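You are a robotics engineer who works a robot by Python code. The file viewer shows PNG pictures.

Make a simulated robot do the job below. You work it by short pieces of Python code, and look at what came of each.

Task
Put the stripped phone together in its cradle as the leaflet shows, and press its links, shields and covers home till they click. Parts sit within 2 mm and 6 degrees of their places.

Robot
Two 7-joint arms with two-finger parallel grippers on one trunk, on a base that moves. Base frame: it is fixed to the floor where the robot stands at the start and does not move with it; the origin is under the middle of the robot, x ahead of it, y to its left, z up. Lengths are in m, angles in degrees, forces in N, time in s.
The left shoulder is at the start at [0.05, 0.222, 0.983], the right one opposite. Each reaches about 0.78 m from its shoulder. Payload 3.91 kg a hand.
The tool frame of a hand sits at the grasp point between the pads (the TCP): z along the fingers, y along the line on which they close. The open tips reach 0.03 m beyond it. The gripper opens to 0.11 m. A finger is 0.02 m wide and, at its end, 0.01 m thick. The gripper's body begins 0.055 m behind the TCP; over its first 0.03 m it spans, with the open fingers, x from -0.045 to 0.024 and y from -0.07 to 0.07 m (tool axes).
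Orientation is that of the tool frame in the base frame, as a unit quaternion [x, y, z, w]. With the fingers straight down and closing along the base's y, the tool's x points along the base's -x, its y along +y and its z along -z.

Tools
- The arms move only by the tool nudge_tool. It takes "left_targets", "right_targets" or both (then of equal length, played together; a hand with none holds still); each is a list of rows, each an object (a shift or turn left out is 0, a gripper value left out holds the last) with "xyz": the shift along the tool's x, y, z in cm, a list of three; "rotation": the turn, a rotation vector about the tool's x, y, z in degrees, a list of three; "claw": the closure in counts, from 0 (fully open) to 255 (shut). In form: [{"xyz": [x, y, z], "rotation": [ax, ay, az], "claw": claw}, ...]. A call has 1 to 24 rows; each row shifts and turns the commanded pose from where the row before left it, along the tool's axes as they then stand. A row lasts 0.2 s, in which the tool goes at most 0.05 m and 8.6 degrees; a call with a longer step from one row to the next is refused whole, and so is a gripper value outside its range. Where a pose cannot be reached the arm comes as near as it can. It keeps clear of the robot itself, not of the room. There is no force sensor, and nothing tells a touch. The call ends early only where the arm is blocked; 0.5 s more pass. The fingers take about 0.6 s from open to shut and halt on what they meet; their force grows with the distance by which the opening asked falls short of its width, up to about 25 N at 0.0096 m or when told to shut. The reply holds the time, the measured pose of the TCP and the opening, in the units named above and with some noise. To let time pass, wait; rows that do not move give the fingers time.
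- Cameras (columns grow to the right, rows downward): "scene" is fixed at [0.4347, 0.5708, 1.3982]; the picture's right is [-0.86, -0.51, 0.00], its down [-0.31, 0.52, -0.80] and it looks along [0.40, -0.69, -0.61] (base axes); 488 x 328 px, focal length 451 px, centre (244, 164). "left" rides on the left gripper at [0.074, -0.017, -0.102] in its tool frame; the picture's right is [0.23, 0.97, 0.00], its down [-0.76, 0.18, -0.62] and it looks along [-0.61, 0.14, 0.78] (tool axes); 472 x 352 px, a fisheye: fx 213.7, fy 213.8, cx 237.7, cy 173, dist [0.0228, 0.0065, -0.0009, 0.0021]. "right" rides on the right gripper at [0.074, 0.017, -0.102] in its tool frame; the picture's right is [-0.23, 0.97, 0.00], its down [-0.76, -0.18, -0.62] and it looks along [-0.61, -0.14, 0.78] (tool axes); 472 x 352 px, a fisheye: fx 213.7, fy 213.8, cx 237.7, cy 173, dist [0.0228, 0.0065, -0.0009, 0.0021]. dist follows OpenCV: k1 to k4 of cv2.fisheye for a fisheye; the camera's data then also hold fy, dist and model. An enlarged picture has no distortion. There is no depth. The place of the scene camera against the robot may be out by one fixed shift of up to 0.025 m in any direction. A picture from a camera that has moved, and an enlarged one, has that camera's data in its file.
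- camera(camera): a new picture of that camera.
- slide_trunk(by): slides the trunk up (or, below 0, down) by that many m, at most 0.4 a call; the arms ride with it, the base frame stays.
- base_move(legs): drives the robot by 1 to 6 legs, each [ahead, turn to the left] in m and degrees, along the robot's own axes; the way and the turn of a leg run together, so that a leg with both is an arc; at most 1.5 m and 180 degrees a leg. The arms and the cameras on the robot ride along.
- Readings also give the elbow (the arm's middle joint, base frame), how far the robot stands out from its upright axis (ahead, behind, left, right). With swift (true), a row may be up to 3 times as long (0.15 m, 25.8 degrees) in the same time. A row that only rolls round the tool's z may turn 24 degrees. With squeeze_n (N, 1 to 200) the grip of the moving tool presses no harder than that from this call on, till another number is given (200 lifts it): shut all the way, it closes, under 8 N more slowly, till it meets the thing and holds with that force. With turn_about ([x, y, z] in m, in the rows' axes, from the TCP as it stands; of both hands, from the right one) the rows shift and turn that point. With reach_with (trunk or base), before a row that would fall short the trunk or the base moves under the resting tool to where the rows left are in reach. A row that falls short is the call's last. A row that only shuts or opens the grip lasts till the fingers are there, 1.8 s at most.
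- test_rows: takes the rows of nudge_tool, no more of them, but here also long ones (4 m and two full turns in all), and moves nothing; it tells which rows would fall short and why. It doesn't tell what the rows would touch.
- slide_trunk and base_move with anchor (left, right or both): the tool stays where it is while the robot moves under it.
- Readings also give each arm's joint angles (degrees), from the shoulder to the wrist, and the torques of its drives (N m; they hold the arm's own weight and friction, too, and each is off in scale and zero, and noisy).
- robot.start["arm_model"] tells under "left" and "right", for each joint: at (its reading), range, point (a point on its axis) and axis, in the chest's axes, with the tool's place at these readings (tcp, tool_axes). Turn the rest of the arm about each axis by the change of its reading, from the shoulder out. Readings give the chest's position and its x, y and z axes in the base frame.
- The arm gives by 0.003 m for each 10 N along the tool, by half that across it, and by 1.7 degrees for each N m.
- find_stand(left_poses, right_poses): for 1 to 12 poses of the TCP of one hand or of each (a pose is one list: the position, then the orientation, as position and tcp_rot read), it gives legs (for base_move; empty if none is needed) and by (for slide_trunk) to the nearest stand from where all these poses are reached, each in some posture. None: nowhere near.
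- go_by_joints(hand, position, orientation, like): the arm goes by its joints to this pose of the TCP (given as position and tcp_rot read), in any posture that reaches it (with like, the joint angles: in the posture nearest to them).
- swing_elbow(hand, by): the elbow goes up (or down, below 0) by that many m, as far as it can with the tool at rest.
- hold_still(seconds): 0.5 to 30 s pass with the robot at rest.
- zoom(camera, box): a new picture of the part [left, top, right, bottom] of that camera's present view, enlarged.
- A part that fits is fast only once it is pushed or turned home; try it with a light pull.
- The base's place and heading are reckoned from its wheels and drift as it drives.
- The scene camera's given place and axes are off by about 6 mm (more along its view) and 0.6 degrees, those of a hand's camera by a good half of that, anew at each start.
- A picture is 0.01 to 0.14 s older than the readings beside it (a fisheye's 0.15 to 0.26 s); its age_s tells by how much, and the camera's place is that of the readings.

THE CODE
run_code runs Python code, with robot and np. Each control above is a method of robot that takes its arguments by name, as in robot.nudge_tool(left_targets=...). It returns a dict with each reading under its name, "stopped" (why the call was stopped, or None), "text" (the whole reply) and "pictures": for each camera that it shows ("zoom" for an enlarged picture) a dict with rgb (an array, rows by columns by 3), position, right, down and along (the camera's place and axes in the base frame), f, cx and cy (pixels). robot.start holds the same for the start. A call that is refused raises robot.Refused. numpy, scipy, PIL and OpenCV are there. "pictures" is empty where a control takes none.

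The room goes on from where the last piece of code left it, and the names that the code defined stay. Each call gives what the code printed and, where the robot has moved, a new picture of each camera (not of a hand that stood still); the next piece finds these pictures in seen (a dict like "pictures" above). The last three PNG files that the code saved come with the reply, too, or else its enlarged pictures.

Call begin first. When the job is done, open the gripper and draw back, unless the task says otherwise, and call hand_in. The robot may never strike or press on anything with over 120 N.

Request:
begin()

```text
The code runs in /workdir/runs/start0.
time_s: 0.0
left_position: [0.4714, 0.1282, 1.0081]
left_tcp_rot: [-0.001, 1.0, 0.0, 0.0]
left_width: 0.1101
left_joint angles: [109.3, 26.1, -77.5, 77.5, -76.5, 113.6, -123.8]
left_joint torques: [12.68, 0.24, 5.23, -1.45, 0.04, -0.04, -0.08]
left_elbow: [0.3096, 0.3331, 1.0778]
right_position: [0.3682, -0.1681, 1.1031]
right_tcp_rot: [-0.001, 1.0, 0.001, 0.0]
right_width: 0.1099
right_joint angles: [134.4, 36.6, -90.2, 88.9, -52.2, 115.2, -119.0]
right_joint torques: [8.67, -1.59, 5.21, -1.8, -0.15, -0.07, 0.06]
right_elbow: [0.2281, -0.3839, 1.1583]
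trunk travel left (down, up): [-0.225, 0.257]
robot x, y, heading: [-0.0009, 0.0011, -0.3]
stands out: [0.518, 0.293, 0.404, 0.445]
chest position: [0.0006, 0.0, 0.9836]
chest axes: [[1.0, 0.0, 0.0], [0.0, 1.0, 0.0], [0.0, 0.0, 1.0]]
at 0 s; pictures: scene, right, left
```

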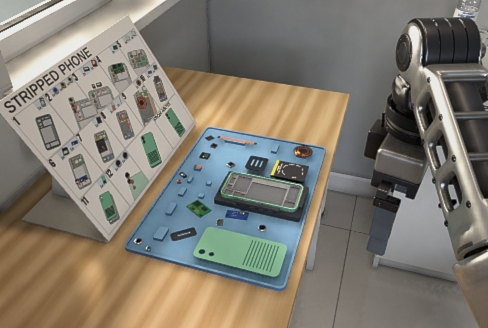

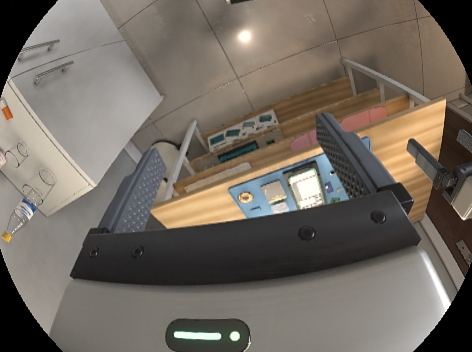

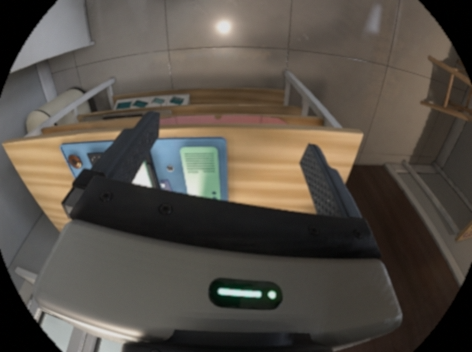

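```python
from PIL import Image
import cv2, json, time
def save(name, rgb): Image.fromarray(np.asarray(rgb).astype(np.uint8)).save(name)
print(robot.start.keys())
print(robot.start['arm_model'])
r=robot.zoom(camera='scene', box=[0,10,200,245])
print(r['text']); z=r['pictures']['zoom']; print(z['rgb'].shape, {k:v for k,v in z.items() if k!='rgb'})
save('a.png', z['rgb'])
r=robot.zoom(camera='scene', box=[120,120,330,295])
z=r['pictures']['zoom']; save('b.png', z['rgb'])
```

```text
dict_keys(['stopped', 'text', 'time_s', 'left_position', 'left_tcp_rot', 'left_width', 'left_joint angles', 'left_joint torques', 'left_elbow', 'right_position', 'right_tcp_rot', 'right_width', 'right_joint angles', 'right_joint torques', 'right_elbow', 'trunk travel left (down, up)', 'robot x, y, heading', 'stands out', 'chest position', 'chest axes', 'pictures', 'arm_model'])
{'left': {'at': [109.26, 26.07, -77.53, 77.49, -76.49, 113.65, -123.81], 'range': [[-66.0, 170.0], [-23.0, 147.0], [-147.0, 147.0], [2.0, 144.0], [-164.0, 164.0], [-115.0, 115.0], [-172.0, 172.0]], 'point': [[0.05, 0.1578, 0.0], [0.05, 0.2222, 0.0], [0.1257, 0.2615, 0.0264], [0.309, 0.3355, 0.0951], [0.3711, 0.2778, 0.1363], [0.4709, 0.1287, 0.215], [0.471, 0.1287, 0.16]], 'axis': [[0.0, -1.0, 0.0], [-0.3298, 0.0, 0.9441], [-0.848, -0.4395, -0.2962], [0.4116, -0.194, -0.8905], [-0.5097, 0.761, -0.4014], [0.8308, 0.5566, 0.0003], [-0.0005, 0.0001, 1.0]], 'slides': [False, False, False, False, False, False, False], 'tcp': [0.471, 0.1287, 0.025], 'tool_axes': [[-1.0, -0.0003, -0.0005], [-0.0003, 1.0, -0.0001], [0.0005, -0.0001, -1.0]]}, 'right': {'at': [134.43, 36.55, -90.21, 88.88, -52.25, 115.16, -119.02], 'range': [[-66.0, 170.0], [-23.0, 147.0], [-147.0, 147.0], [2.0, 144.0], [-164.0, 164.0], [-115.0, 115.0], [-172.0,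 172.0]], 'point': [[0.05, -0.1578, 0.0], [0.05, -0.2222, 0.0], [0.1012, -0.2754, 0.0502], [0.2293, -0.3834, 0.1756], [0.281, -0.3227, 0.2259], [0.367, -0.1677, 0.3092], [0.367, -0.1677, 0.2542]], 'axis': [[0.0, -1.0, 0.0], [0.7, 0.0, -0.7141], [0.5737, -0.5955, 0.5623], [-0.6984, 0.003, 0.7157], [0.439, 0.7915, 0.4252], [-0.8745, 0.4851, 0.0], [0.0, 0.0, -1.0]], 'slides': [False, False, False, False, False, False, False], 'tcp': [0.367, -0.1677, 0.1192], 'tool_axes': [[-1.0, -0.0001, 0.0], [-0.0001, 1.0, 0.0], [0.0, 0.0, -1.0]]}}
1.40 times; it has an f, cx and cy of its own
(328, 488, 3) {'position': array([0.4347, 0.5708, 1.3982]), 'right': array([-0.8613, -0.5081,  0.    ]), 'down': array([-0.3077,  0.5216, -0.7958]), 'along': array([ 0.4043, -0.6854, -0.6056]), 'f': 628.9, 'cx': 340.6, 'cy': 214.9, 'age_s': 0.069}
at 0 s; pictures: a.png, b.png
```

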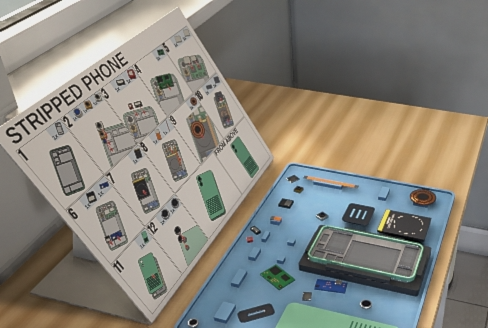

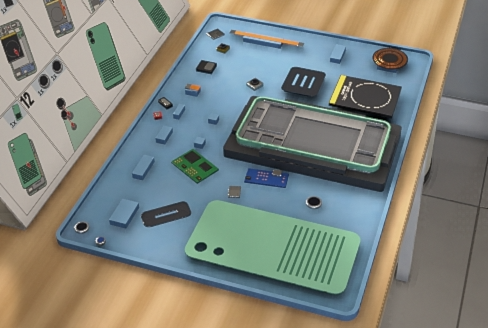

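```python
def Z(cam, box):
    return robot.zoom(camera=cam, box=[float(b) for b in box])['pictures']['zoom']
def mosaic(cam, x0,y0,nx,ny,w,h):
    rows=[]
    for j in range(ny):
        rows.append(np.hstack([Z(cam,[x0+i*w,y0+j*h,x0+(i+1)*w,y0+(j+1)*h])['rgb'] for i in range(nx)]))
    return np.vstack(rows)
w=488/6;h=328/6
m=mosaic('scene',10,25,3,4,w,h)
print(m.shape)
save('a.png',m)
m=mosaic('scene',115,120,3,3,w,h)
save('b.png',m)
```

```text
(1312, 1464, 3)
at 0 s; pictures: a.png, b.png
```

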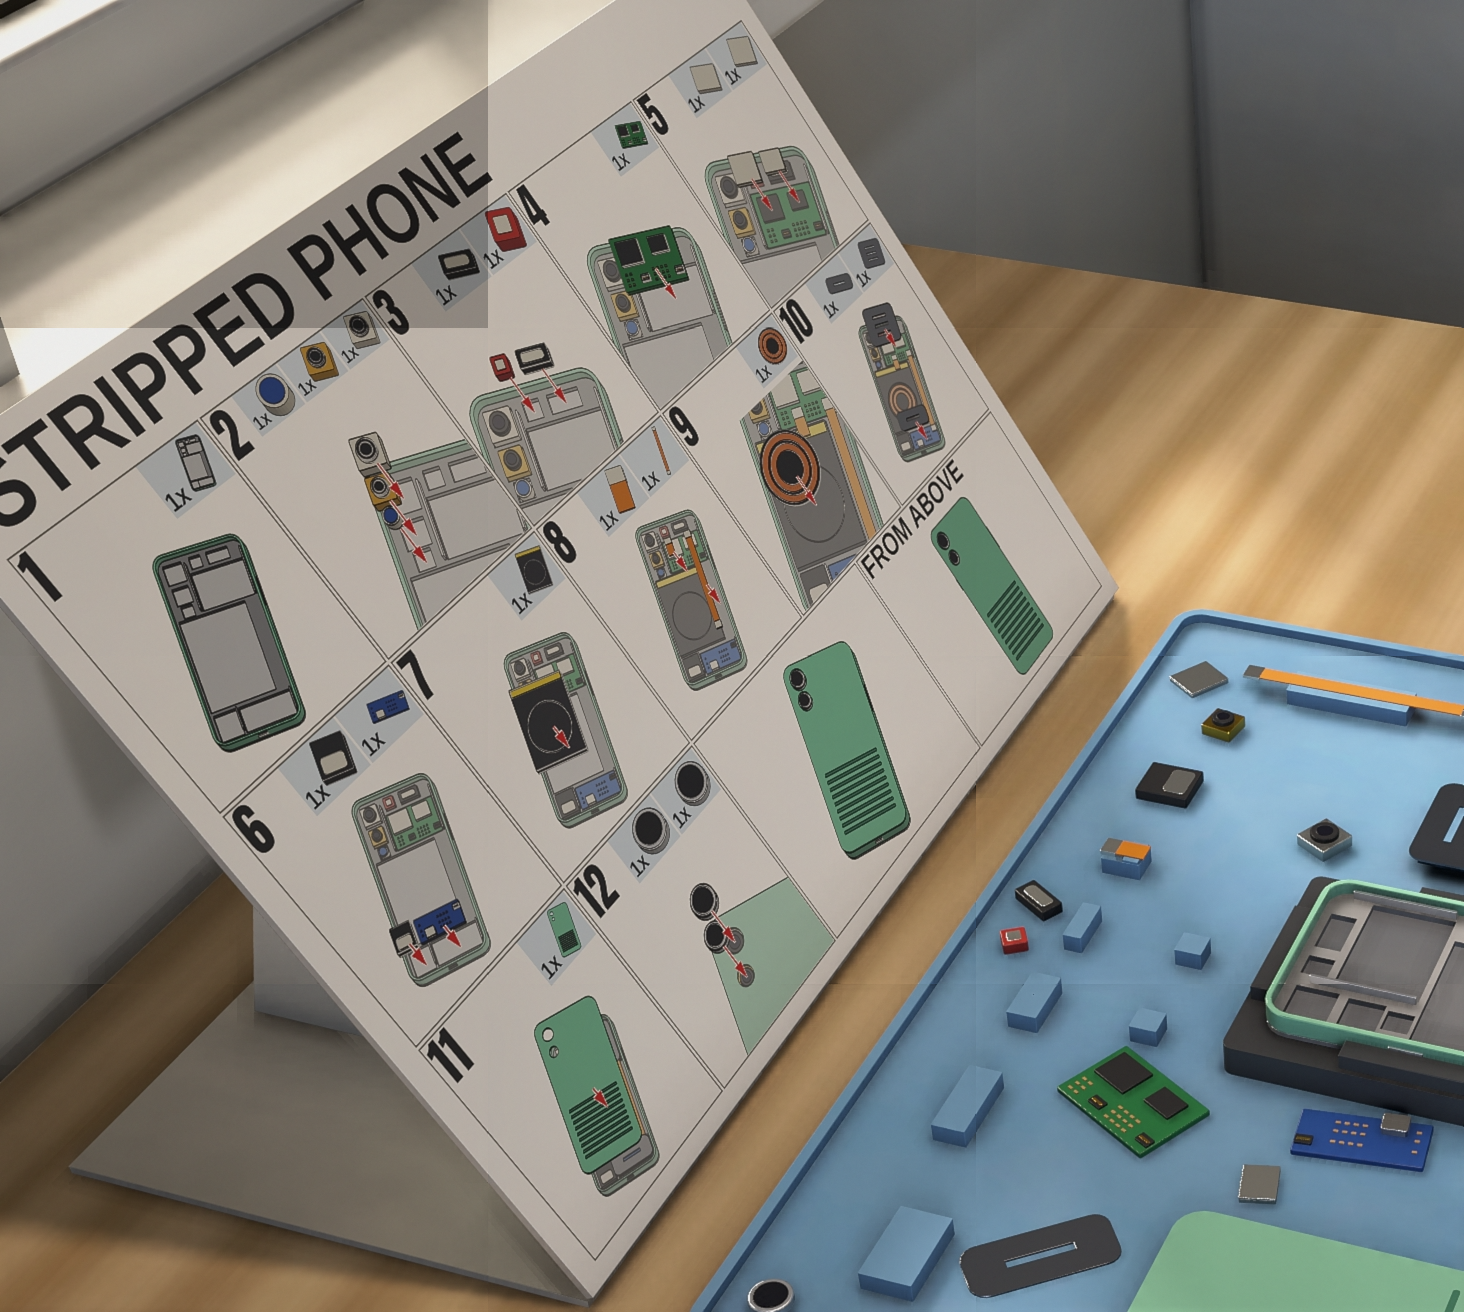

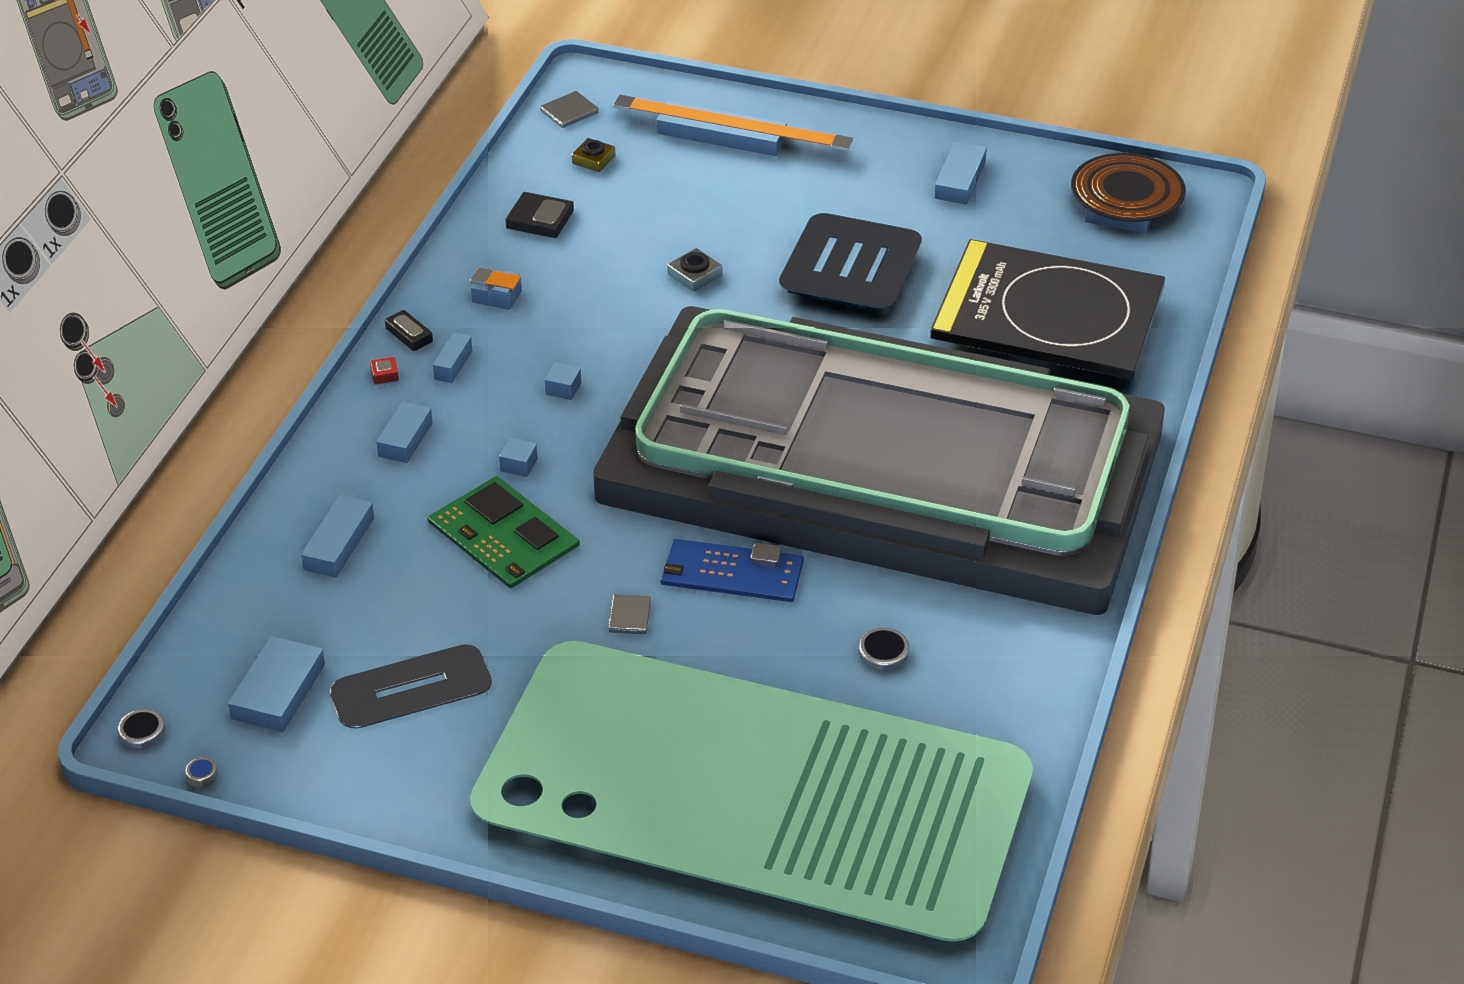

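```python
from scipy.spatial.transform import Rotation as Rot
np.set_printoptions(precision=4,suppress=True,linewidth=160)
for c in ['scene','left','right']:
    p=robot.start['pictures'][c]; print(c,{k:v for k,v in p.items() if k!='rgb'})
r=robot.camera(camera='left'); print(r['text']); print(r.keys())
for i in range(4):
    r=robot.hold_still(seconds=0.5); print(r['left_position'],r['left_tcp_rot'],r['left_width'],r['right_position'],r['right_tcp_rot'],r['time_s'])
print(r['text'])
save('a.png',Z('left',[40,100,260,240])['rgb'])
save('b.png',Z('right',[200,120,400,250])['rgb'])
```

```text
scene {'position': array([0.4347, 0.5708, 1.3982]), 'right': array([-0.8613, -0.5081,  0.    ]), 'down': array([-0.3077,  0.5216, -0.7958]), 'along': array([ 0.4043, -0.6854, -0.6056]), 'f': 450.6, 'cx': 244.0, 'cy': 164.0, 'age_s': 0.069}
left {'position': array([0.3972, 0.1123, 1.1096]), 'right': array([-0.2281,  0.9737, -0.0002]), 'down': array([0.761 , 0.1783, 0.6237]), 'along': array([ 0.6073,  0.1421, -0.7816]), 'f': 213.7, 'cx': 237.7, 'cy': 173.0, 'fy': 213.8, 'dist': array([ 0.0228,  0.0065, -0.0009,  0.0021]), 'model': 'fisheye', 'age_s': 0.236}
right {'position': array([ 0.2923, -0.1502,  1.2043]), 'right': array([0.2264, 0.9741, 0.    ]), 'down': array([ 0.7626, -0.1772,  0.622 ]), 'along': array([ 0.6059, -0.1409, -0.783 ]), 'f': 213.7, 'cx': 237.7, 'cy': 173.0, 'fy': 213.8, 'dist': array([ 0.0228,  0.0065, -0.0009,  0.0021]), 'model': 'fisheye', 'age_s': 0.219}
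taken
dict_keys(['stopped', 'text', 'taken', 'pictures'])
[0.4714, 0.1281, 1.008] [-0.001, 1.0, 0.0, 0.0] 0.1101 [0.3683, -0.1681, 1.103] [-0.001, 1.0, 0.001, 0.0] 0.5
[0.4714, 0.1282, 1.008] [-0.001, 1.0, 0.0, 0.0] 0.1101 [0.3682, -0.1681, 1.1031] [-0.001, 1.0, 0.001, 0.0] 1.0
[0.4714, 0.1282, 1.0081] [-0.001, 1.0, 0.0, 0.0] 0.1101 [0.3682, -0.1681, 1.1031] [-0.001, 1.0, 0.001, 0.0] 1.5
[0.4714, 0.1282, 1.0081] [-0.001, 1.0, 0.0, 0.0] 0.1101 [0.3682, -0.1681, 1.1031] [-0.001, 1.0, 0.001, 0.0] 2.0
time_s: 2.0
left_position: [0.4714, 0.1282, 1.0081]
left_tcp_rot: [-0.001, 1.0, 0.0, 0.0]
left_width: 0.1101
left_joint angles: [109.3, 26.1, -77.5, 77.5, -76.5, 113.6, -123.8]
left_joint torques: [12.48, 0.1, 5.28, -1.41, 0.02, -0.01, -0.12]
left_elbow: [0.3097, 0.3338, 1.0778]
right_position: [0.3682, -0.1681, 1.1031]
right_tcp_rot: [-0.001, 1.0, 0.001, 0.0]
right_width: 0.1099
right_joint angles: [134.4, 36.6, -90.2, 88.9, -52.3, 115.2, -119.0]
right_joint torques: [8.5, -1.32, 5.39, -1.77, -0.13, -0.06, 0.06]
right_elbow: [0.2281, -0.3839, 1.1583]
trunk travel left (down, up): [-0.225, 0.257]
robot x, y, heading: [-0.0009, 0.0011, -0.3]
stands out: [0.518, 0.293, 0.404, 0.445]
chest position: [0.0006, 0.0, 0.9836]
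chest axes: [[1.0, 0.0, 0.0], [0.0, 1.0, 0.0], [0.0, 0.0, 1.0]]
at 2 s; pictures: scene, a.png, b.png
```

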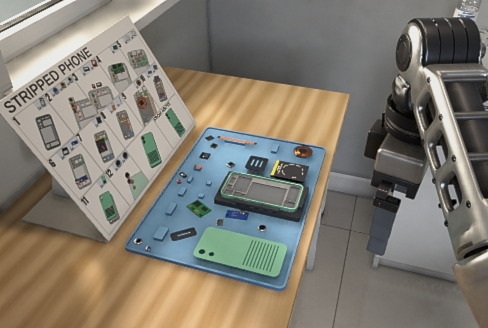

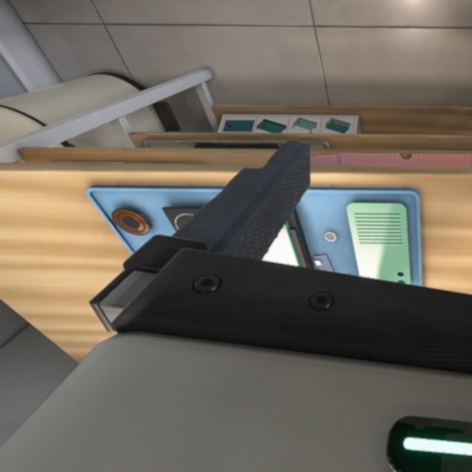

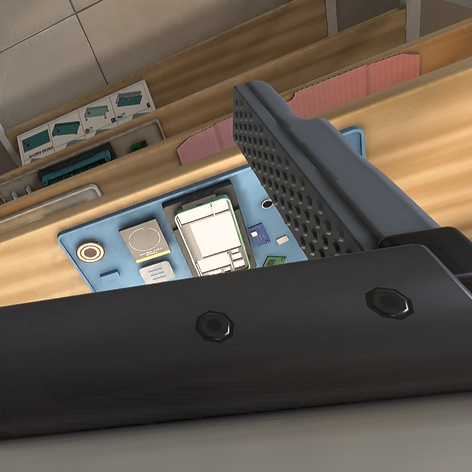

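```python
def camR(c): return np.array([c['right'],c['down'],c['along']],float).T  # cam->base
def ray(c,u,v):
    if c.get('model')=='fisheye':
        K=np.array([[c['f'],0,c['cx']],[0,c['fy'],c['cy']],[0,0,1.]])
        xy=cv2.fisheye.undistortPoints(np.array([[[u,v]]],float),K,np.array(c['dist'],float))[0,0]
        d=np.array([xy[0],xy[1],1])
    else:
        d=np.array([(u-c['cx'])/c['f'],(v-c['cy'])/c.get('fy',c['f']),1])
    d=camR(c)@d
    return np.array(c['position'],float),d/np.linalg.norm(d)
def proj(c,P):
    P=np.atleast_2d(np.array(P,float))
    q=(P-np.array(c['position']))@camR(c)
    if c.get('model')=='fisheye':
        r=np.hypot(q[:,0],q[:,1]); th=np.arctan2(r,q[:,2]); k=c['dist']
        td=th*(1+k[0]*th**2+k[1]*th**4+k[2]*th**6+k[3]*th**8)
        s=td/np.maximum(r,1e-12)
        return np.c_[c['cx']+c['f']*q[:,0]*s,c['cy']+c['fy']*q[:,1]*s]
    return np.c_[c['cx']+c['f']*q[:,0]/q[:,2],c['cy']+c.get('fy',c['f'])*q[:,1]/q[:,2]]
def tri(rays):
    A=np.zeros((3,3));b=np.zeros(3)
    for o,d in rays:
        M=np.eye(3)-np.outer(d,d);A+=M;b+=M@o
    P=np.linalg.solve(A,b)
    return P,[np.linalg.norm(np.cross(P-o,d)) for o,d in rays]
def onz(c,u,v,z):
    o,d=ray(c,u,v); return o+d*(z-o[2])/d[2]
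S=robot.start['pictures']
zl=Z('left',[40,100,260,240]); zr=Z('right',[200,120,400,250])
print({k:v for k,v in zr.items() if k!='rgb'}, zr['rgb'].shape)
def sb(u,v): return ray(S['scene'],115+u/6,120+v/6)
print('coil',tri([sb(1128,186),ray(zl,131,221),ray(zr,90,252)]))
print('ring',tri([sb(884,645),ray(zl,331,236),ray(zr,267,204)]))
for n,(u,v) in dict(c1=(560,40),c2=(1265,165),c3=(58,760),green=(503,525),ph1=(700,310),ph2=(1130,400),ph3=(1085,535),ph4=(635,440)).items():
    print(n,onz(S['scene'],115+u/6,120+v/6,0.80))
```

```text
{'position': array([ 0.2923, -0.1502,  1.2043]), 'right': array([0.2265, 0.9741, 0.    ]), 'down': array([ 0.7626, -0.1773,  0.622 ]), 'along': array([ 0.6059, -0.1409, -0.783 ]), 'f': 405.7, 'cx': 75.1, 'cy': 204.8, 'age_s': 0.25} (472, 472, 3)
coil (array([ 0.7396, -0.2327,  0.7635]), [np.float64(0.023740052822710075), np.float64(0.015077469331843497), np.float64(0.008740374519445234)])
ring (array([0.7025, 0.0292, 0.7632]), [np.float64(0.020607913391991285), np.float64(0.012767328548121279), np.float64(0.007873851303558842)])
c1 [ 0.9867 -0.1923  0.8   ]
c2 [ 0.7036 -0.256   0.8   ]
c3 [0.8931 0.2085 0.8   ]
green [0.8387 0.0588 0.8   ]
ph1 [ 0.843  -0.0694  0.8   ]
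ph2 [ 0.6899 -0.1019  0.8   ]
ph3 [ 0.6742 -0.0328  0.8   ]
ph4 [0.8247 0.0018 0.8   ]
at 2 s; pictures: 033_zoom.png, 034_zoom.png
```

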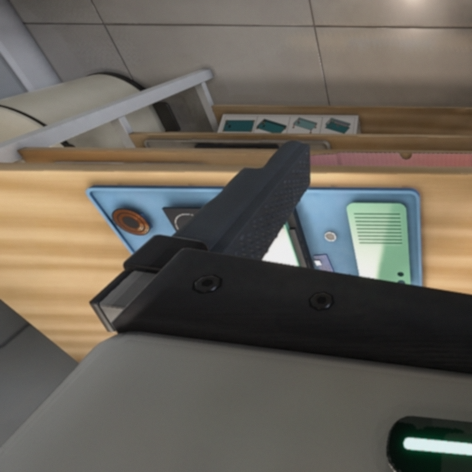

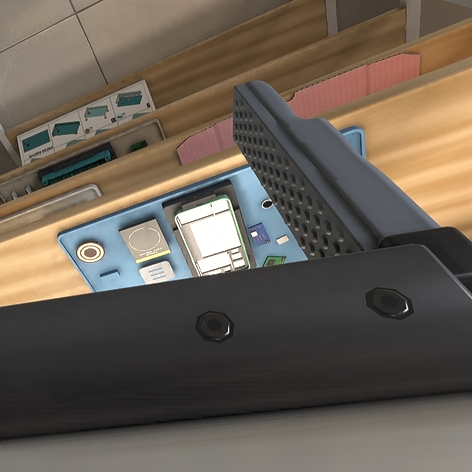

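```python
print('coil',tri([ray(zl,131,221),ray(zr,90,252)]))
print('ring',tri([ray(zl,331,236),ray(zr,267,204)]))
print('matcorner',tri([ray(zl,87,188),ray(zr,58,236)]))
print('matcorner2',tri([ray(zl,421,189),ray(zr,364,127)]))
print('tablecorner R',tri([ray(S['left'],3,143),ray(S['right'],150,205)]))
print('tablecorner L',tri([ray(S['left'],362,133),ray(S['right'],446,99)]))
for u,v in [(0,175),(200,174),(471,171)]: print(onz(zl,u,v,0.755))
def down_quat(yaw):
    # yaw: rotation about base z of the standard fingers-down pose
    return (Rot.from_euler('z',yaw,degrees=True)*Rot.from_quat([0,1,0,0])).as_quat()
poses=[[x,y,0.79]+list(down_quat(0)) for x,y in [(0.72,-0.24),(0.98,-0.2),(0.93,0.19),(0.72,0.12)]]
r=robot.find_stand(right_poses=[[float(a) for a in p] for p in poses]); print(r['text'])
r=robot.find_stand(left_poses=[[float(a) for a in p] for p in poses]); print(r['text'])
```

```text
coil (array([ 0.7358, -0.2298,  0.7517]), [np.float64(0.002994487597152238), np.float64(0.002994487597152237)])
ring (array([0.6969, 0.0329, 0.7549]), [np.float64(0.0023550777278295736), np.float64(0.002355077727829592)])
matcorner (array([ 0.6969, -0.2714,  0.7463]), [np.float64(0.002562282041083738), np.float64(0.0025622820410837193)])
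matcorner2 (array([0.5943, 0.138 , 0.7607]), [np.float64(0.0027522107270944317), np.float64(0.002752210727094359)])
tablecorner R (array([ 0.741 , -0.5706,  0.7242]), [np.float64(0.005596615169823869), np.float64(0.005596615169823766)])
tablecorner L (array([0.5019, 0.3833, 0.7786]), [np.float64(0.002514230931358927), np.float64(0.0025142309313589007)])
[ 0.6905 -0.354   0.755 ]
[ 0.6347 -0.1213  0.755 ]
[0.5573 0.1917 0.755 ]
legs: [[0.375, 0.0], [0.0, 60.0]]
by: -0.1
legs: [[0.0, -31.0], [0.4373, 0.0], [0.0, 1.0]]
by: 0.0
at 2 s; pictures: scene
```

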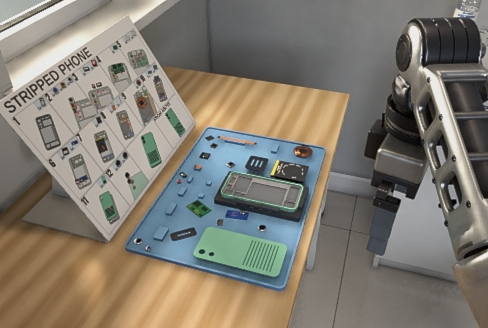

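```python
ST={}
def upd(r):
    for k,v in r.items():
        if k not in('pictures','text'): ST[k]=v
    return r
upd(robot.hold_still(seconds=0.5))
def pose(h): return np.array(ST[h+'_position'],float), Rot.from_quat(ST[h+'_tcp_rot'])
CMD={h:list(pose(h)) for h in('left','right')}
def resync(h): CMD[h]=list(pose(h))
def Rdown(yaw,pitch=0,roll=0):
    return Rot.from_euler('z',yaw,degrees=True)*Rot.from_quat([0,1,0,0])*Rot.from_euler('y',pitch,degrees=True)*Rot.from_euler('x',roll,degrees=True)
def mkrows(p0,R0,p1,R1,step=0.03,rstep=7.0):
    dr=(R0.inv()*R1).as_rotvec()
    n=int(max(1,np.ceil(np.linalg.norm(p1-p0)/step-1e-9),np.ceil(np.degrees(np.linalg.norm(dr))/rstep)))
    rows=[];R=R0;dR=Rot.from_rotvec(dr/n)
    for i in range(n):
        rows.append({'xyz':[float(a) for a in R.inv().apply((p1-p0)/n)*100],'rotation':[float(a) for a in np.degrees(dr/n)]})
        R=R*dR
    return rows
def send(h,rows,**kw):
    r=None
    for i in range(0,len(rows),24):
        ch=rows[i:i+24]
        r=upd(robot.nudge_tool(**{h+'_targets':ch},**kw))
        p,R=CMD[h]
        for row in ch:
            p=p+R.apply(np.array(row.get('xyz',[0,0,0]))/100); R=R*Rot.from_rotvec(np.radians(row.get('rotation',[0,0,0])))
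        CMD[h]=[p,R]
        if r['stopped']:
            print('STOPPED',r['stopped']); resync(h); break
    return r
def go(h,p=None,R=None,step=0.03,rstep=7.0,**kw):
    p0,R0=CMD[h]
    p=p0 if p is None else np.array(p,float); R=R0 if R is None else R
    return send(h,mkrows(p0,R0,p,R,step,rstep),**kw)
def test(h,p,R):
    p0,R0=CMD[h]
    return robot.test_rows(**{h+'_targets':mkrows(p0,R0,np.array(p,float),R,0.2,40)})['text']
def err(h):
    p,R=pose(h); return (p-CMD[h][0])*1000, np.degrees((R*CMD[h][1].inv()).as_rotvec())
print(test('right',[0.40,-0.17,1.0],Rdown(0,30)))
r=go('right',[0.40,-0.17,1.0],Rdown(0,30)); print(r['text']); print(err('right'))
```

```text
every row is in reach
time_s: 4.0
left_position: [0.4714, 0.1281, 1.008]
left_tcp_rot: [-0.001, 1.0, 0.0, 0.0]
left_width: 0.1101
left_joint angles: [109.1, 26.1, -77.6, 77.6, -76.5, 113.5, -123.8]
left_joint torques: [12.71, 0.48, 5.21, -1.24, 0.06, 0.03, -0.13]
left_elbow: [0.31, 0.3369, 1.0774]
right_position: [0.4004, -0.1697, 1.0001]
right_tcp_rot: [0.0, 0.966, 0.0, -0.26]
right_width: 0.1099
right_joint angles: [125.1, 29.5, -111.5, 77.1, -37.9, 115.5, -131.2]
right_joint torques: [11.39, -0.62, 5.98, -1.0, 0.06, 0.14, 0.05]
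right_elbow: [0.2702, -0.3535, 1.1314]
right joints allow a turn about the tool's z of: [320.0, -40.0]
trunk travel left (down, up): [-0.225, 0.257]
robot x, y, heading: [-0.0009, 0.0011, -0.3]
stands out: [0.553, 0.293, 0.405, 0.425]
chest position: [0.0003, 0.0002, 0.9843]
chest axes: [[1.0, 0.0, 0.0001], [0.0, 1.0, 0.0001], [-0.0001, -0.0001, 1.0]]
(array([0.4, 0.3, 0.1]), array([ 0.    ,  0.1285, -0.    ]))
at 4 s; pictures: scene, right
```

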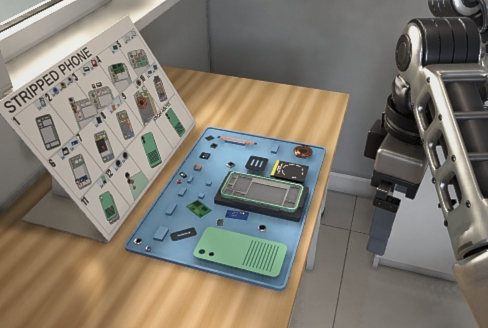

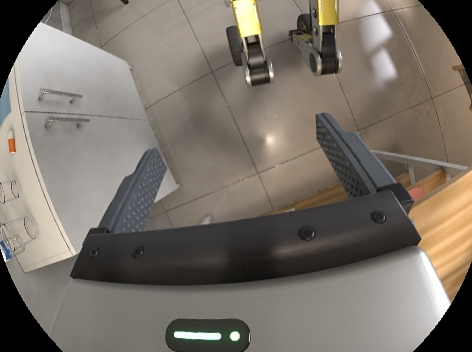

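```python
v1=robot.camera(camera='right')['pictures']['right']
print(test('right',[0.45,-0.30,0.85],Rdown(0,50)))
r=go('right',[0.42,-0.30,0.90],Rdown(0,50)); print(r['text']); print(err('right'))
v2=robot.camera(camera='right')['pictures']['right']
save('a.png',cv2.resize(v2['rgb'],None,fx=2,fy=2))
```

```text
right hand would fall short: row 2 (row 2: joint 3, 6 at its end (1 is at the shoulder); short by 0.034 m and 4.0 degrees; another posture of the arm reaches the last pose; with reach_with the robot looks for a place from which the rows are in reach)
time_s: 5.5
left_position: [0.4713, 0.1283, 1.0081]
left_tcp_rot: [-0.001, 1.0, 0.0, 0.0]
left_width: 0.1101
left_joint angles: [109.3, 26.1, -77.5, 77.5, -76.5, 113.6, -123.8]
left_joint torques: [12.45, -0.09, 5.11, -1.0, 0.02, -0.04, -0.05]
left_elbow: [0.3056, 0.3364, 1.0773]
right_position: [0.4145, -0.2706, 0.92]
right_tcp_rot: [0.001, 0.923, 0.002, -0.384]
right_width: 0.1099
right_joint angles: [125.6, 26.7, -146.0, 68.6, -30.1, 115.4, -160.4]
right_joint torques: [12.45, -1.33, 4.7, -1.6, -0.01, 0.51, 0.06]
right_elbow: [0.2788, -0.3438, 1.1283]
right hand out of reach, approached as far as the arm can: row 5 (row 5: joint 3, 6 at its end (1 is at the shoulder); short by 0.01 m and 1.0 degrees)
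right joints allow a turn about the tool's z of: [330.0, -10.0]
trunk travel left (down, up): [-0.225, 0.257]
robot x, y, heading: [-0.0009, 0.0011, -0.3]
stands out: [0.604, 0.293, 0.405, 0.416]
chest position: [0.0008, -0.0014, 0.9827]
chest axes: [[1.0, 0.0, 0.0001], [0.0, 1.0, -0.0001], [-0.0001, 0.0001, 1.0]]
(array([-5.5, 29.4, 20. ]), array([ 0.1594, -4.822 , -0.2008]))
at 5 s; pictures: scene, right, a.png
```

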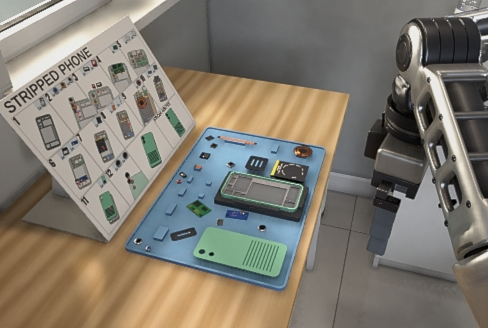

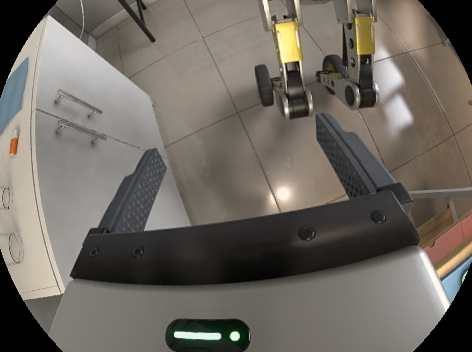

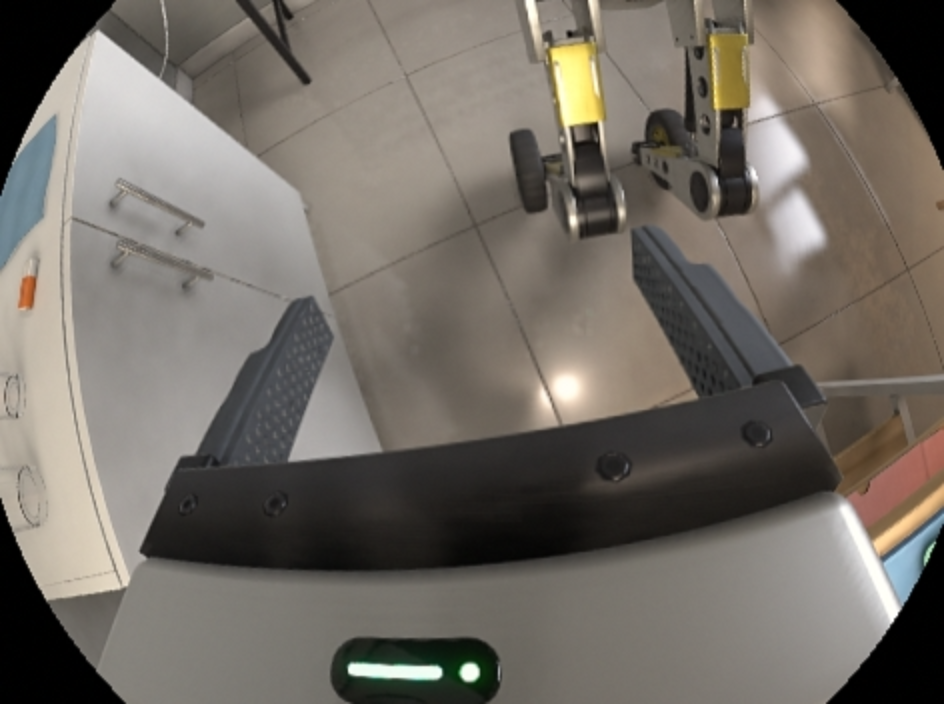

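```python
print(tri([ray(v1,260,84),ray(v2,297,119)]), tri([ray(v1,326,74),ray(v2,366,108)]))
print('wheel',tri([ray(v1,238,65),ray(v2,267,105)]))
def send(h,rows,**kw):
    r=None
    for i in range(0,len(rows),24):
        ch=rows[i:i+24]
        r=upd(robot.nudge_tool(**{h+'_targets':ch},**kw))
        p,R=CMD[h]
        for row in ch:
            p=p+R.apply(np.array(row.get('xyz',[0,0,0]))/100); R=R*Rot.from_rotvec(np.radians(row.get('rotation',[0,0,0])))
        CMD[h]=[p,R]
        odd=[l for l in r['text'].split('\n') if not any(l.startswith(k) for k in ('time_s','left_','right_','trunk travel','robot x','stands out','chest','right joints allow','left joints allow'))]
        if r['stopped'] or any('reach' in l or 'block' in l for l in odd):
            print('STOPPED',r['stopped'],odd); resync(h); raise RuntimeError('move fell short')
        if odd: print(odd)
    return r
resync('right')
r=go('right',[0.38,-0.2,1.0],Rdown(0,0)); print(r['text']); print(err('right'))
```

```text
(array([ 0.182 , -0.1163,  0.321 ]), [np.float64(0.0049062495719112515), np.float64(0.004906249571911142)]) (array([0.2053, 0.1164, 0.3985]), [np.float64(0.0065316582250089595), np.float64(0.006531658225009037)])
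wheel (array([-0.0213, -0.1929,  0.0289]), [np.float64(0.00505932248845953), np.float64(0.005059322488459594)])
time_s: 7.3
left_position: [0.4716, 0.1282, 1.0079]
left_tcp_rot: [-0.001, 1.0, 0.0, 0.0]
left_width: 0.1101
left_joint angles: [109.2, 26.1, -77.5, 77.5, -76.5, 113.6, -123.8]
left_joint torques: [12.48, 0.35, 5.52, -1.3, 0.04, 0.0, -0.09]
left_elbow: [0.3056, 0.3364, 1.0773]
right_position: [0.378, -0.1979, 0.9997]
right_tcp_rot: [0.001, 1.0, -0.002, 0.002]
right_width: 0.1099
right_joint angles: [147.1, 42.8, -122.3, 105.2, -50.2, 91.3, -128.9]
right_joint torques: [8.52, -3.17, 5.78, -2.33, -0.07, 0.11, 0.06]
right_elbow: [0.1837, -0.4118, 1.1707]
right joints allow a turn about the tool's z of: [310.0, -50.0]
trunk travel left (down, up): [-0.225, 0.257]
robot x, y, heading: [-0.0009, 0.0011, -0.3]
stands out: [0.518, 0.293, 0.404, 0.484]
chest position: [0.001, -0.0015, 0.9828]
chest axes: [[1.0, 0.0, -0.0002], [0.0, 1.0, 0.0], [0.0002, 0.0, 1.0]]
(array([-2. ,  2.1, -0.3]), array([-0.2292, -0.2292, -0.1146]))
at 7 s; pictures: scene, right
```

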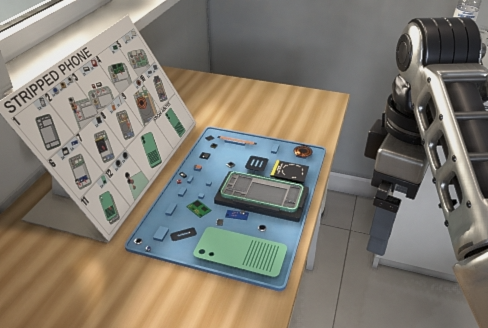

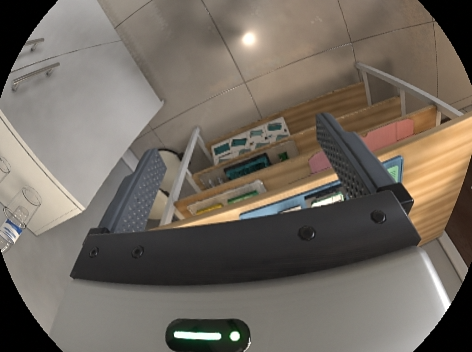

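```python
r=upd(robot.slide_trunk(by=0.1)); resync('left'); resync('right')
print(test('left',[0.20,0.36,0.88],Rdown(0,0)))
print(test('left',[0.22,0.34,0.85],Rdown(30,0)))
print(r['text'])
```

```text
left hand would fall short: row 3 (row 3: joint 4 at its end (1 is at the shoulder); short by 0.065 m and 0.0 degrees; the last pose is in reach with the trunk moved by -0.1 m; with reach_with the robot looks for a place from which the rows are in reach)
left hand would fall short: row 3 (row 3: joint 4 at its end (1 is at the shoulder); short by 0.036 m and 3.0 degrees; the last pose is in reach with the trunk moved by 0.05 m; with reach_with the robot looks for a place from which the rows are in reach)
time_s: 9.1
left_position: [0.4714, 0.1297, 1.1062]
left_tcp_rot: [-0.001, 1.0, 0.0, 0.0]
left_width: 0.1101
left_joint angles: [109.3, 26.1, -77.6, 77.5, -76.4, 113.6, -123.8]
left_joint torques: [12.98, 0.05, 5.68, -1.18, 0.08, 0.08, -0.13]
left_elbow: [0.3105, 0.3367, 1.1773]
right_position: [0.3771, -0.1984, 1.0999]
right_tcp_rot: [0.0, 1.0, -0.001, 0.001]
right_width: 0.1099
right_joint angles: [146.6, 42.9, -121.7, 105.0, -50.3, 91.7, -128.8]
right_joint torques: [8.44, -3.33, 5.85, -2.09, 0.02, 0.03, 0.01]
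right_elbow: [0.1866, -0.4128, 1.2683]
trunk travel left (down, up): [-0.325, 0.157]
robot x, y, heading: [-0.0009, 0.0011, -0.3]
stands out: [0.518, 0.293, 0.405, 0.485]
chest position: [-0.0001, 0.0, 1.0822]
chest axes: [[1.0, 0.0, -0.0001], [0.0, 1.0, 0.0001], [0.0001, -0.0001, 1.0]]
at 9 s; pictures: scene, right, left
```

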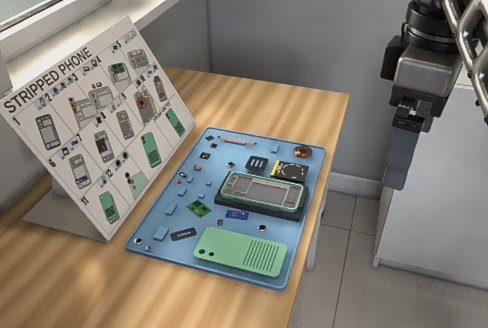

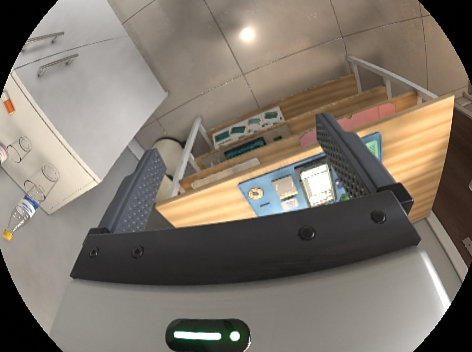

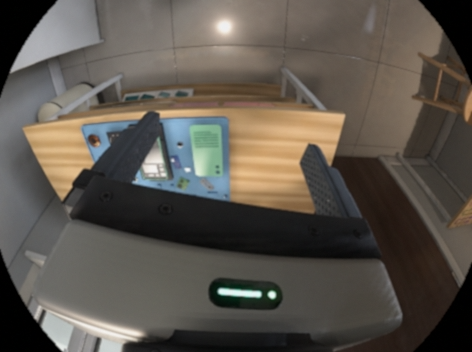

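```python
for p,y in [([0.22,0.46,0.88],45),([0.2,0.48,0.85],60),([0.25,0.42,0.85],30)]:
    print(p,y,test('left',p,Rdown(y,0)))
for u,v in [(22,127),(345,113),(318,222)]: print(onz(seen['left'],u,v,0.75))
for u,v in [(430,103),(385,157),(455,228)]: print('floor',onz(seen['left'],u,v,0.0))
for u,v in [(166,93),(100,183),(30,250)]: print('cab',onz(seen['right'],u,v,0.0),onz(seen['right'],u,v,0.85))
```

```text
[0.22, 0.46, 0.88] 45 every row is in reach
[0.2, 0.48, 0.85] 60 every row is in reach
[0.25, 0.42, 0.85] 30 every row is in reach
[ 0.7268 -0.5403  0.75  ]
[0.5101 0.4086 0.75  ]
[0.907  0.5307 0.75  ]
floor [0.3581 1.5747 0.    ]
floor [0.9086 1.4356 0.    ]
floor [1.6393 4.0296 0.    ]
cab [ 0.5501 -0.6749 -0.    ] [ 0.3734 -0.3251  0.85  ]
cab [ 1.0706 -1.5866  0.    ] [ 0.5253 -0.5912  0.85  ]
cab [ 2.1834 -4.7818  0.    ] [ 0.85   -1.5237  0.85  ]
at 9 s; pictures: scene
```

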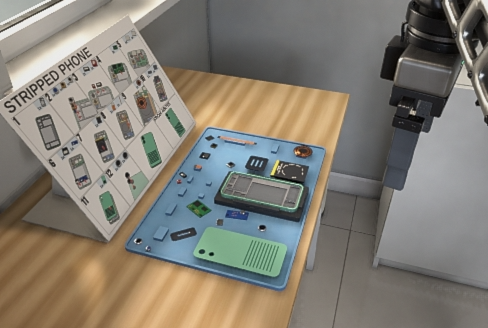

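```python
go('left',[0.22,0.46,0.88],Rdown(45,0))
r=upd(robot.base_move(legs=[[0,13.3],[0.25,0]])); print(r['text']); resync('left'); resync('right')
```

```text
time_s: 15.5
left_position: [0.3521, 0.556, 0.8835]
left_tcp_rot: [-0.49, 0.872, -0.002, -0.001]
left_width: 0.1101
left_joint angles: [102.6, 117.7, -100.3, 128.2, -93.9, 94.3, -123.9]
left_joint torques: [0.45, -1.87, 4.56, 0.38, 0.02, -0.13, -0.15]
left_elbow: [0.065, 0.5249, 1.053]
right_position: [0.6601, -0.0465, 1.0995]
right_tcp_rot: [-0.12, 0.993, -0.002, 0.001]
right_width: 0.1099
right_joint angles: [146.5, 42.9, -121.6, 104.9, -50.3, 91.9, -129.2]
right_joint torques: [8.46, -2.37, 5.51, -1.75, -0.22, -0.14, 0.11]
right_elbow: [0.5215, -0.2976, 1.2706]
trunk travel left (down, up): [-0.324, 0.158]
robot x, y, heading: [0.2471, 0.0617, 13.7]
stands out: [0.425, 0.293, 0.552, 0.484]
chest position: [0.2457, 0.0586, 1.0825]
chest axes: [[0.9727, 0.2319, 0.0003], [-0.2319, 0.9727, 0.0], [-0.0003, -0.0001, 1.0]]
at 16 s; pictures: scene, right, left
```

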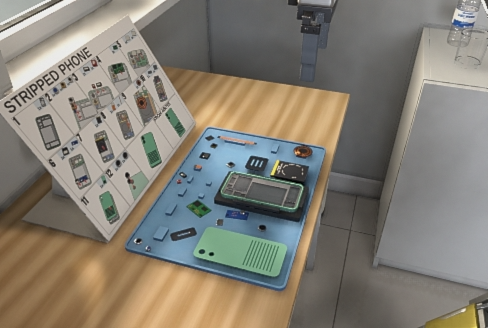

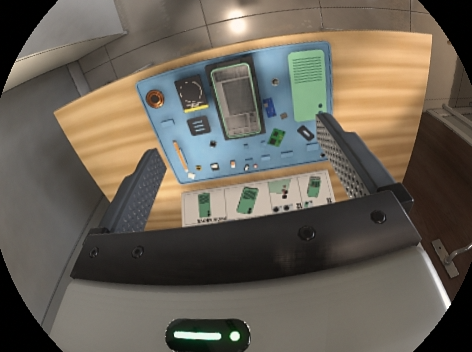

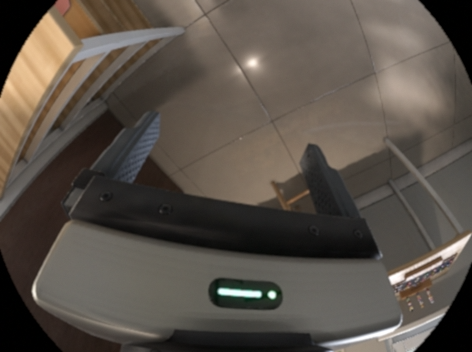

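```python
c=seen['right']
Yaw0=13.0
Nn=np.array([np.cos(np.radians(Yaw0)),np.sin(np.radians(Yaw0)),0]);Tt=np.array([-Nn[1],Nn[0],0])
for u,v in [(137,79),(329,41),(183,183),(54,112),(432,34),(154,99),(192,176),(324,154)]:
    P=onz(c,u,v,0.75); print((u,v),P,P@Nn,P@Tt)
print(np.array(ST['chest position'])@Nn,np.array(ST['chest position'])@Tt)
r=upd(robot.base_move(legs=[[0.075,0]])); print(r['text']); resync('left'); resync('right')
```

```text
(137, 79) [ 0.6793 -0.2735  0.75  ] 0.600350522386273 -0.41927374363880904
(329, 41) [0.5943 0.1377 0.75  ] 0.6100801266755947 0.0005213408313655713
(183, 183) [ 0.9835 -0.2045  0.75  ] 0.9123190649678026 -0.42054208413675254
(54, 112) [ 0.7309 -0.5661  0.75  ] 0.5847833329582052 -0.7159763249414313
(432, 34) [0.51   0.4171 0.75  ] 0.5907396888459082 0.29167704086509977
(154, 99) [ 0.7307 -0.2398  0.75  ] 0.6579873116695567 -0.39802576804572837
(192, 176) [ 0.9569 -0.1743  0.75  ] 0.8931589450923944 -0.38506812828795295
(324, 154) [0.877  0.1822 0.75  ] 0.8955293007134124 -0.01977459610891728
0.25258485670228276 0.0018276117441271523
time_s: 16.8
left_position: [0.4228, 0.5742, 0.8827]
left_tcp_rot: [-0.49, 0.872, -0.002, -0.001]
left_width: 0.1101
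left_joint angles: [102.6, 117.7, -100.3, 128.2, -93.9, 94.2, -123.9]
left_joint torques: [0.48, -1.57, 5.13, 0.4, 0.08, -0.01, -0.06]
left_elbow: [0.1357, 0.5401, 1.0481]
right_position: [0.7314, -0.029, 1.0998]
right_tcp_rot: [-0.12, 0.993, -0.002, 0.0]
right_width: 0.1099
right_joint angles: [146.6, 42.9, -121.6, 104.9, -50.3, 91.9, -129.2]
right_joint torques: [8.13, -2.39, 5.6, -2.16, -0.11, -0.07, 0.03]
right_elbow: [0.5956, -0.2836, 1.2672]
trunk travel left (down, up): [-0.324, 0.158]
robot x, y, heading: [0.3162, 0.0741, 13.6]
stands out: [0.426, 0.293, 0.552, 0.485]
chest position: [0.318, 0.0757, 1.0821]
chest axes: [[0.9726, 0.2325, -0.0003], [-0.2325, 0.9726, 0.0], [0.0003, 0.0, 1.0]]
at 17 s; pictures: scene, right, left
```

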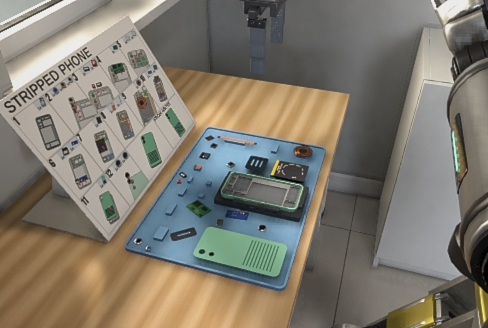

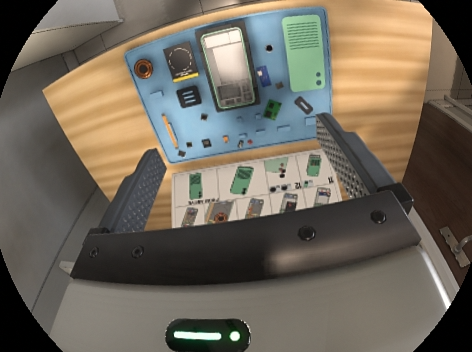

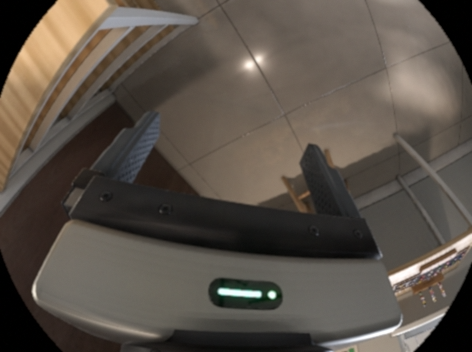

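```python
def W(n,t,z): return Nn*n+Tt*t+np.array([0,0,z])
def toW(P): P=np.array(P); return np.stack([P@Nn,P@Tt,P[...,2]],-1)
def RW(yaw=0,pitch=0,roll=0): return Rdown(Yaw0+yaw,pitch,roll)
print(test('right',W(0.80,-0.21,1.02),RW(0,-25)))
r=go('right',W(0.80,-0.21,1.02),RW(0,-25)); print(r['text'],err('right'))
```

```text
every row is in reach
time_s: 18.3
left_position: [0.423, 0.5743, 0.8827]
left_tcp_rot: [-0.49, 0.872, -0.002, -0.001]
left_width: 0.1101
left_joint angles: [102.6, 117.8, -100.4, 128.2, -93.9, 94.1, -123.9]
left_joint torques: [0.33, -1.9, 5.0, 0.43, 0.06, 0.02, -0.09]
left_elbow: [0.1399, 0.5416, 1.0525]
right_position: [0.828, -0.0245, 1.0212]
right_tcp_rot: [-0.113, 0.97, 0.025, 0.215]
right_width: 0.1099
right_joint angles: [136.1, 48.3, -125.3, 112.4, -83.8, 67.2, -121.3]
right_joint torques: [9.58, -2.45, 6.7, -1.44, -0.61, -0.34, 0.11]
right_elbow: [0.6186, -0.2999, 1.2283]
right joints allow a turn about the tool's z of: [290.0, -50.0]
trunk travel left (down, up): [-0.324, 0.158]
robot x, y, heading: [0.3166, 0.0742, 13.6]
stands out: [0.494, 0.293, 0.552, 0.506]
chest position: [0.3182, 0.0758, 1.0826]
chest axes: [[0.9726, 0.2325, 0.0], [-0.2325, 0.9726, -0.0001], [0.0, 0.0001, 1.0]] (array([1.2642, 0.1569, 1.2   ]), array([-0.0063,  0.0042,  0.2883]))
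at 18 s; pictures: scene, right
```

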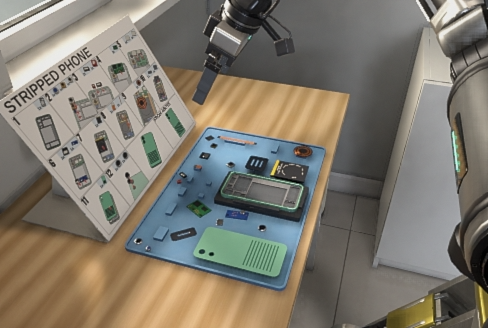

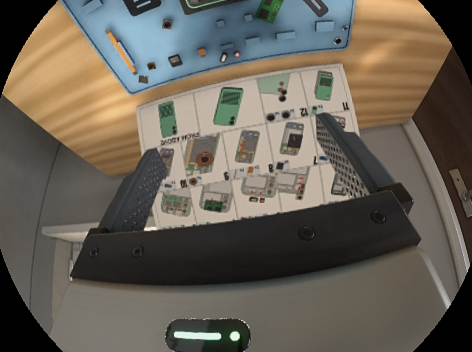

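```python
def sample(c,P):
    sh=P.shape[:2]; uv=proj(c,P.reshape(-1,3)).reshape(*sh,2).astype(np.float32)
    img=cv2.remap(np.ascontiguousarray(c['rgb']),uv[...,0]-0.5,uv[...,1]-0.5,cv2.INTER_CUBIC,borderMode=cv2.BORDER_CONSTANT)
    H,Wd=c['rgb'].shape[:2]
    wgt=np.minimum(np.minimum(uv[...,0],Wd-uv[...,0]),np.minimum(uv[...,1],H-uv[...,1]))-2
    return img,wgt
def blend(views,P):
    acc=np.zeros(P.shape,float);ws=np.zeros(P.shape[:2])+1e-9
    for c in views:
        img,w=sample(c,P); w=np.clip(w,0,None)**2
        acc+=img*w[...,None];ws+=w
    return (acc/ws[...,None]).clip(0,255).astype(np.uint8)
def plane(o,ex,ey,w,h,res):
    X,Y=np.meshgrid((np.arange(w)+.5-w/2)*res,(np.arange(h)+.5-h/2)*res)
    return np.array(o)+X[...,None]*np.array(ex)+Y[...,None]*np.array(ey)
t0=time.time()
views=[Z('right',[x,y,x+80,y+80]) for x in (125,185,245,290) for y in (55,110,160)]
print(time.time()-t0,[round(v['f']) for v in views])
ang=np.radians(55)
up=Nn*np.cos(ang)+np.array([0,0,np.sin(ang)])
P=plane(W(0.94,-0.21,0.755)+up*0.14,-Tt,-up,1800,1200,0.00026)
save('a.png',blend(views,P))
```

```text
27.690843105316162 [953, 1070, 1064, 1064, 1208, 1205, 1008, 1153, 1148, 875, 990, 984]
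at 18 s; pictures: a.png
```

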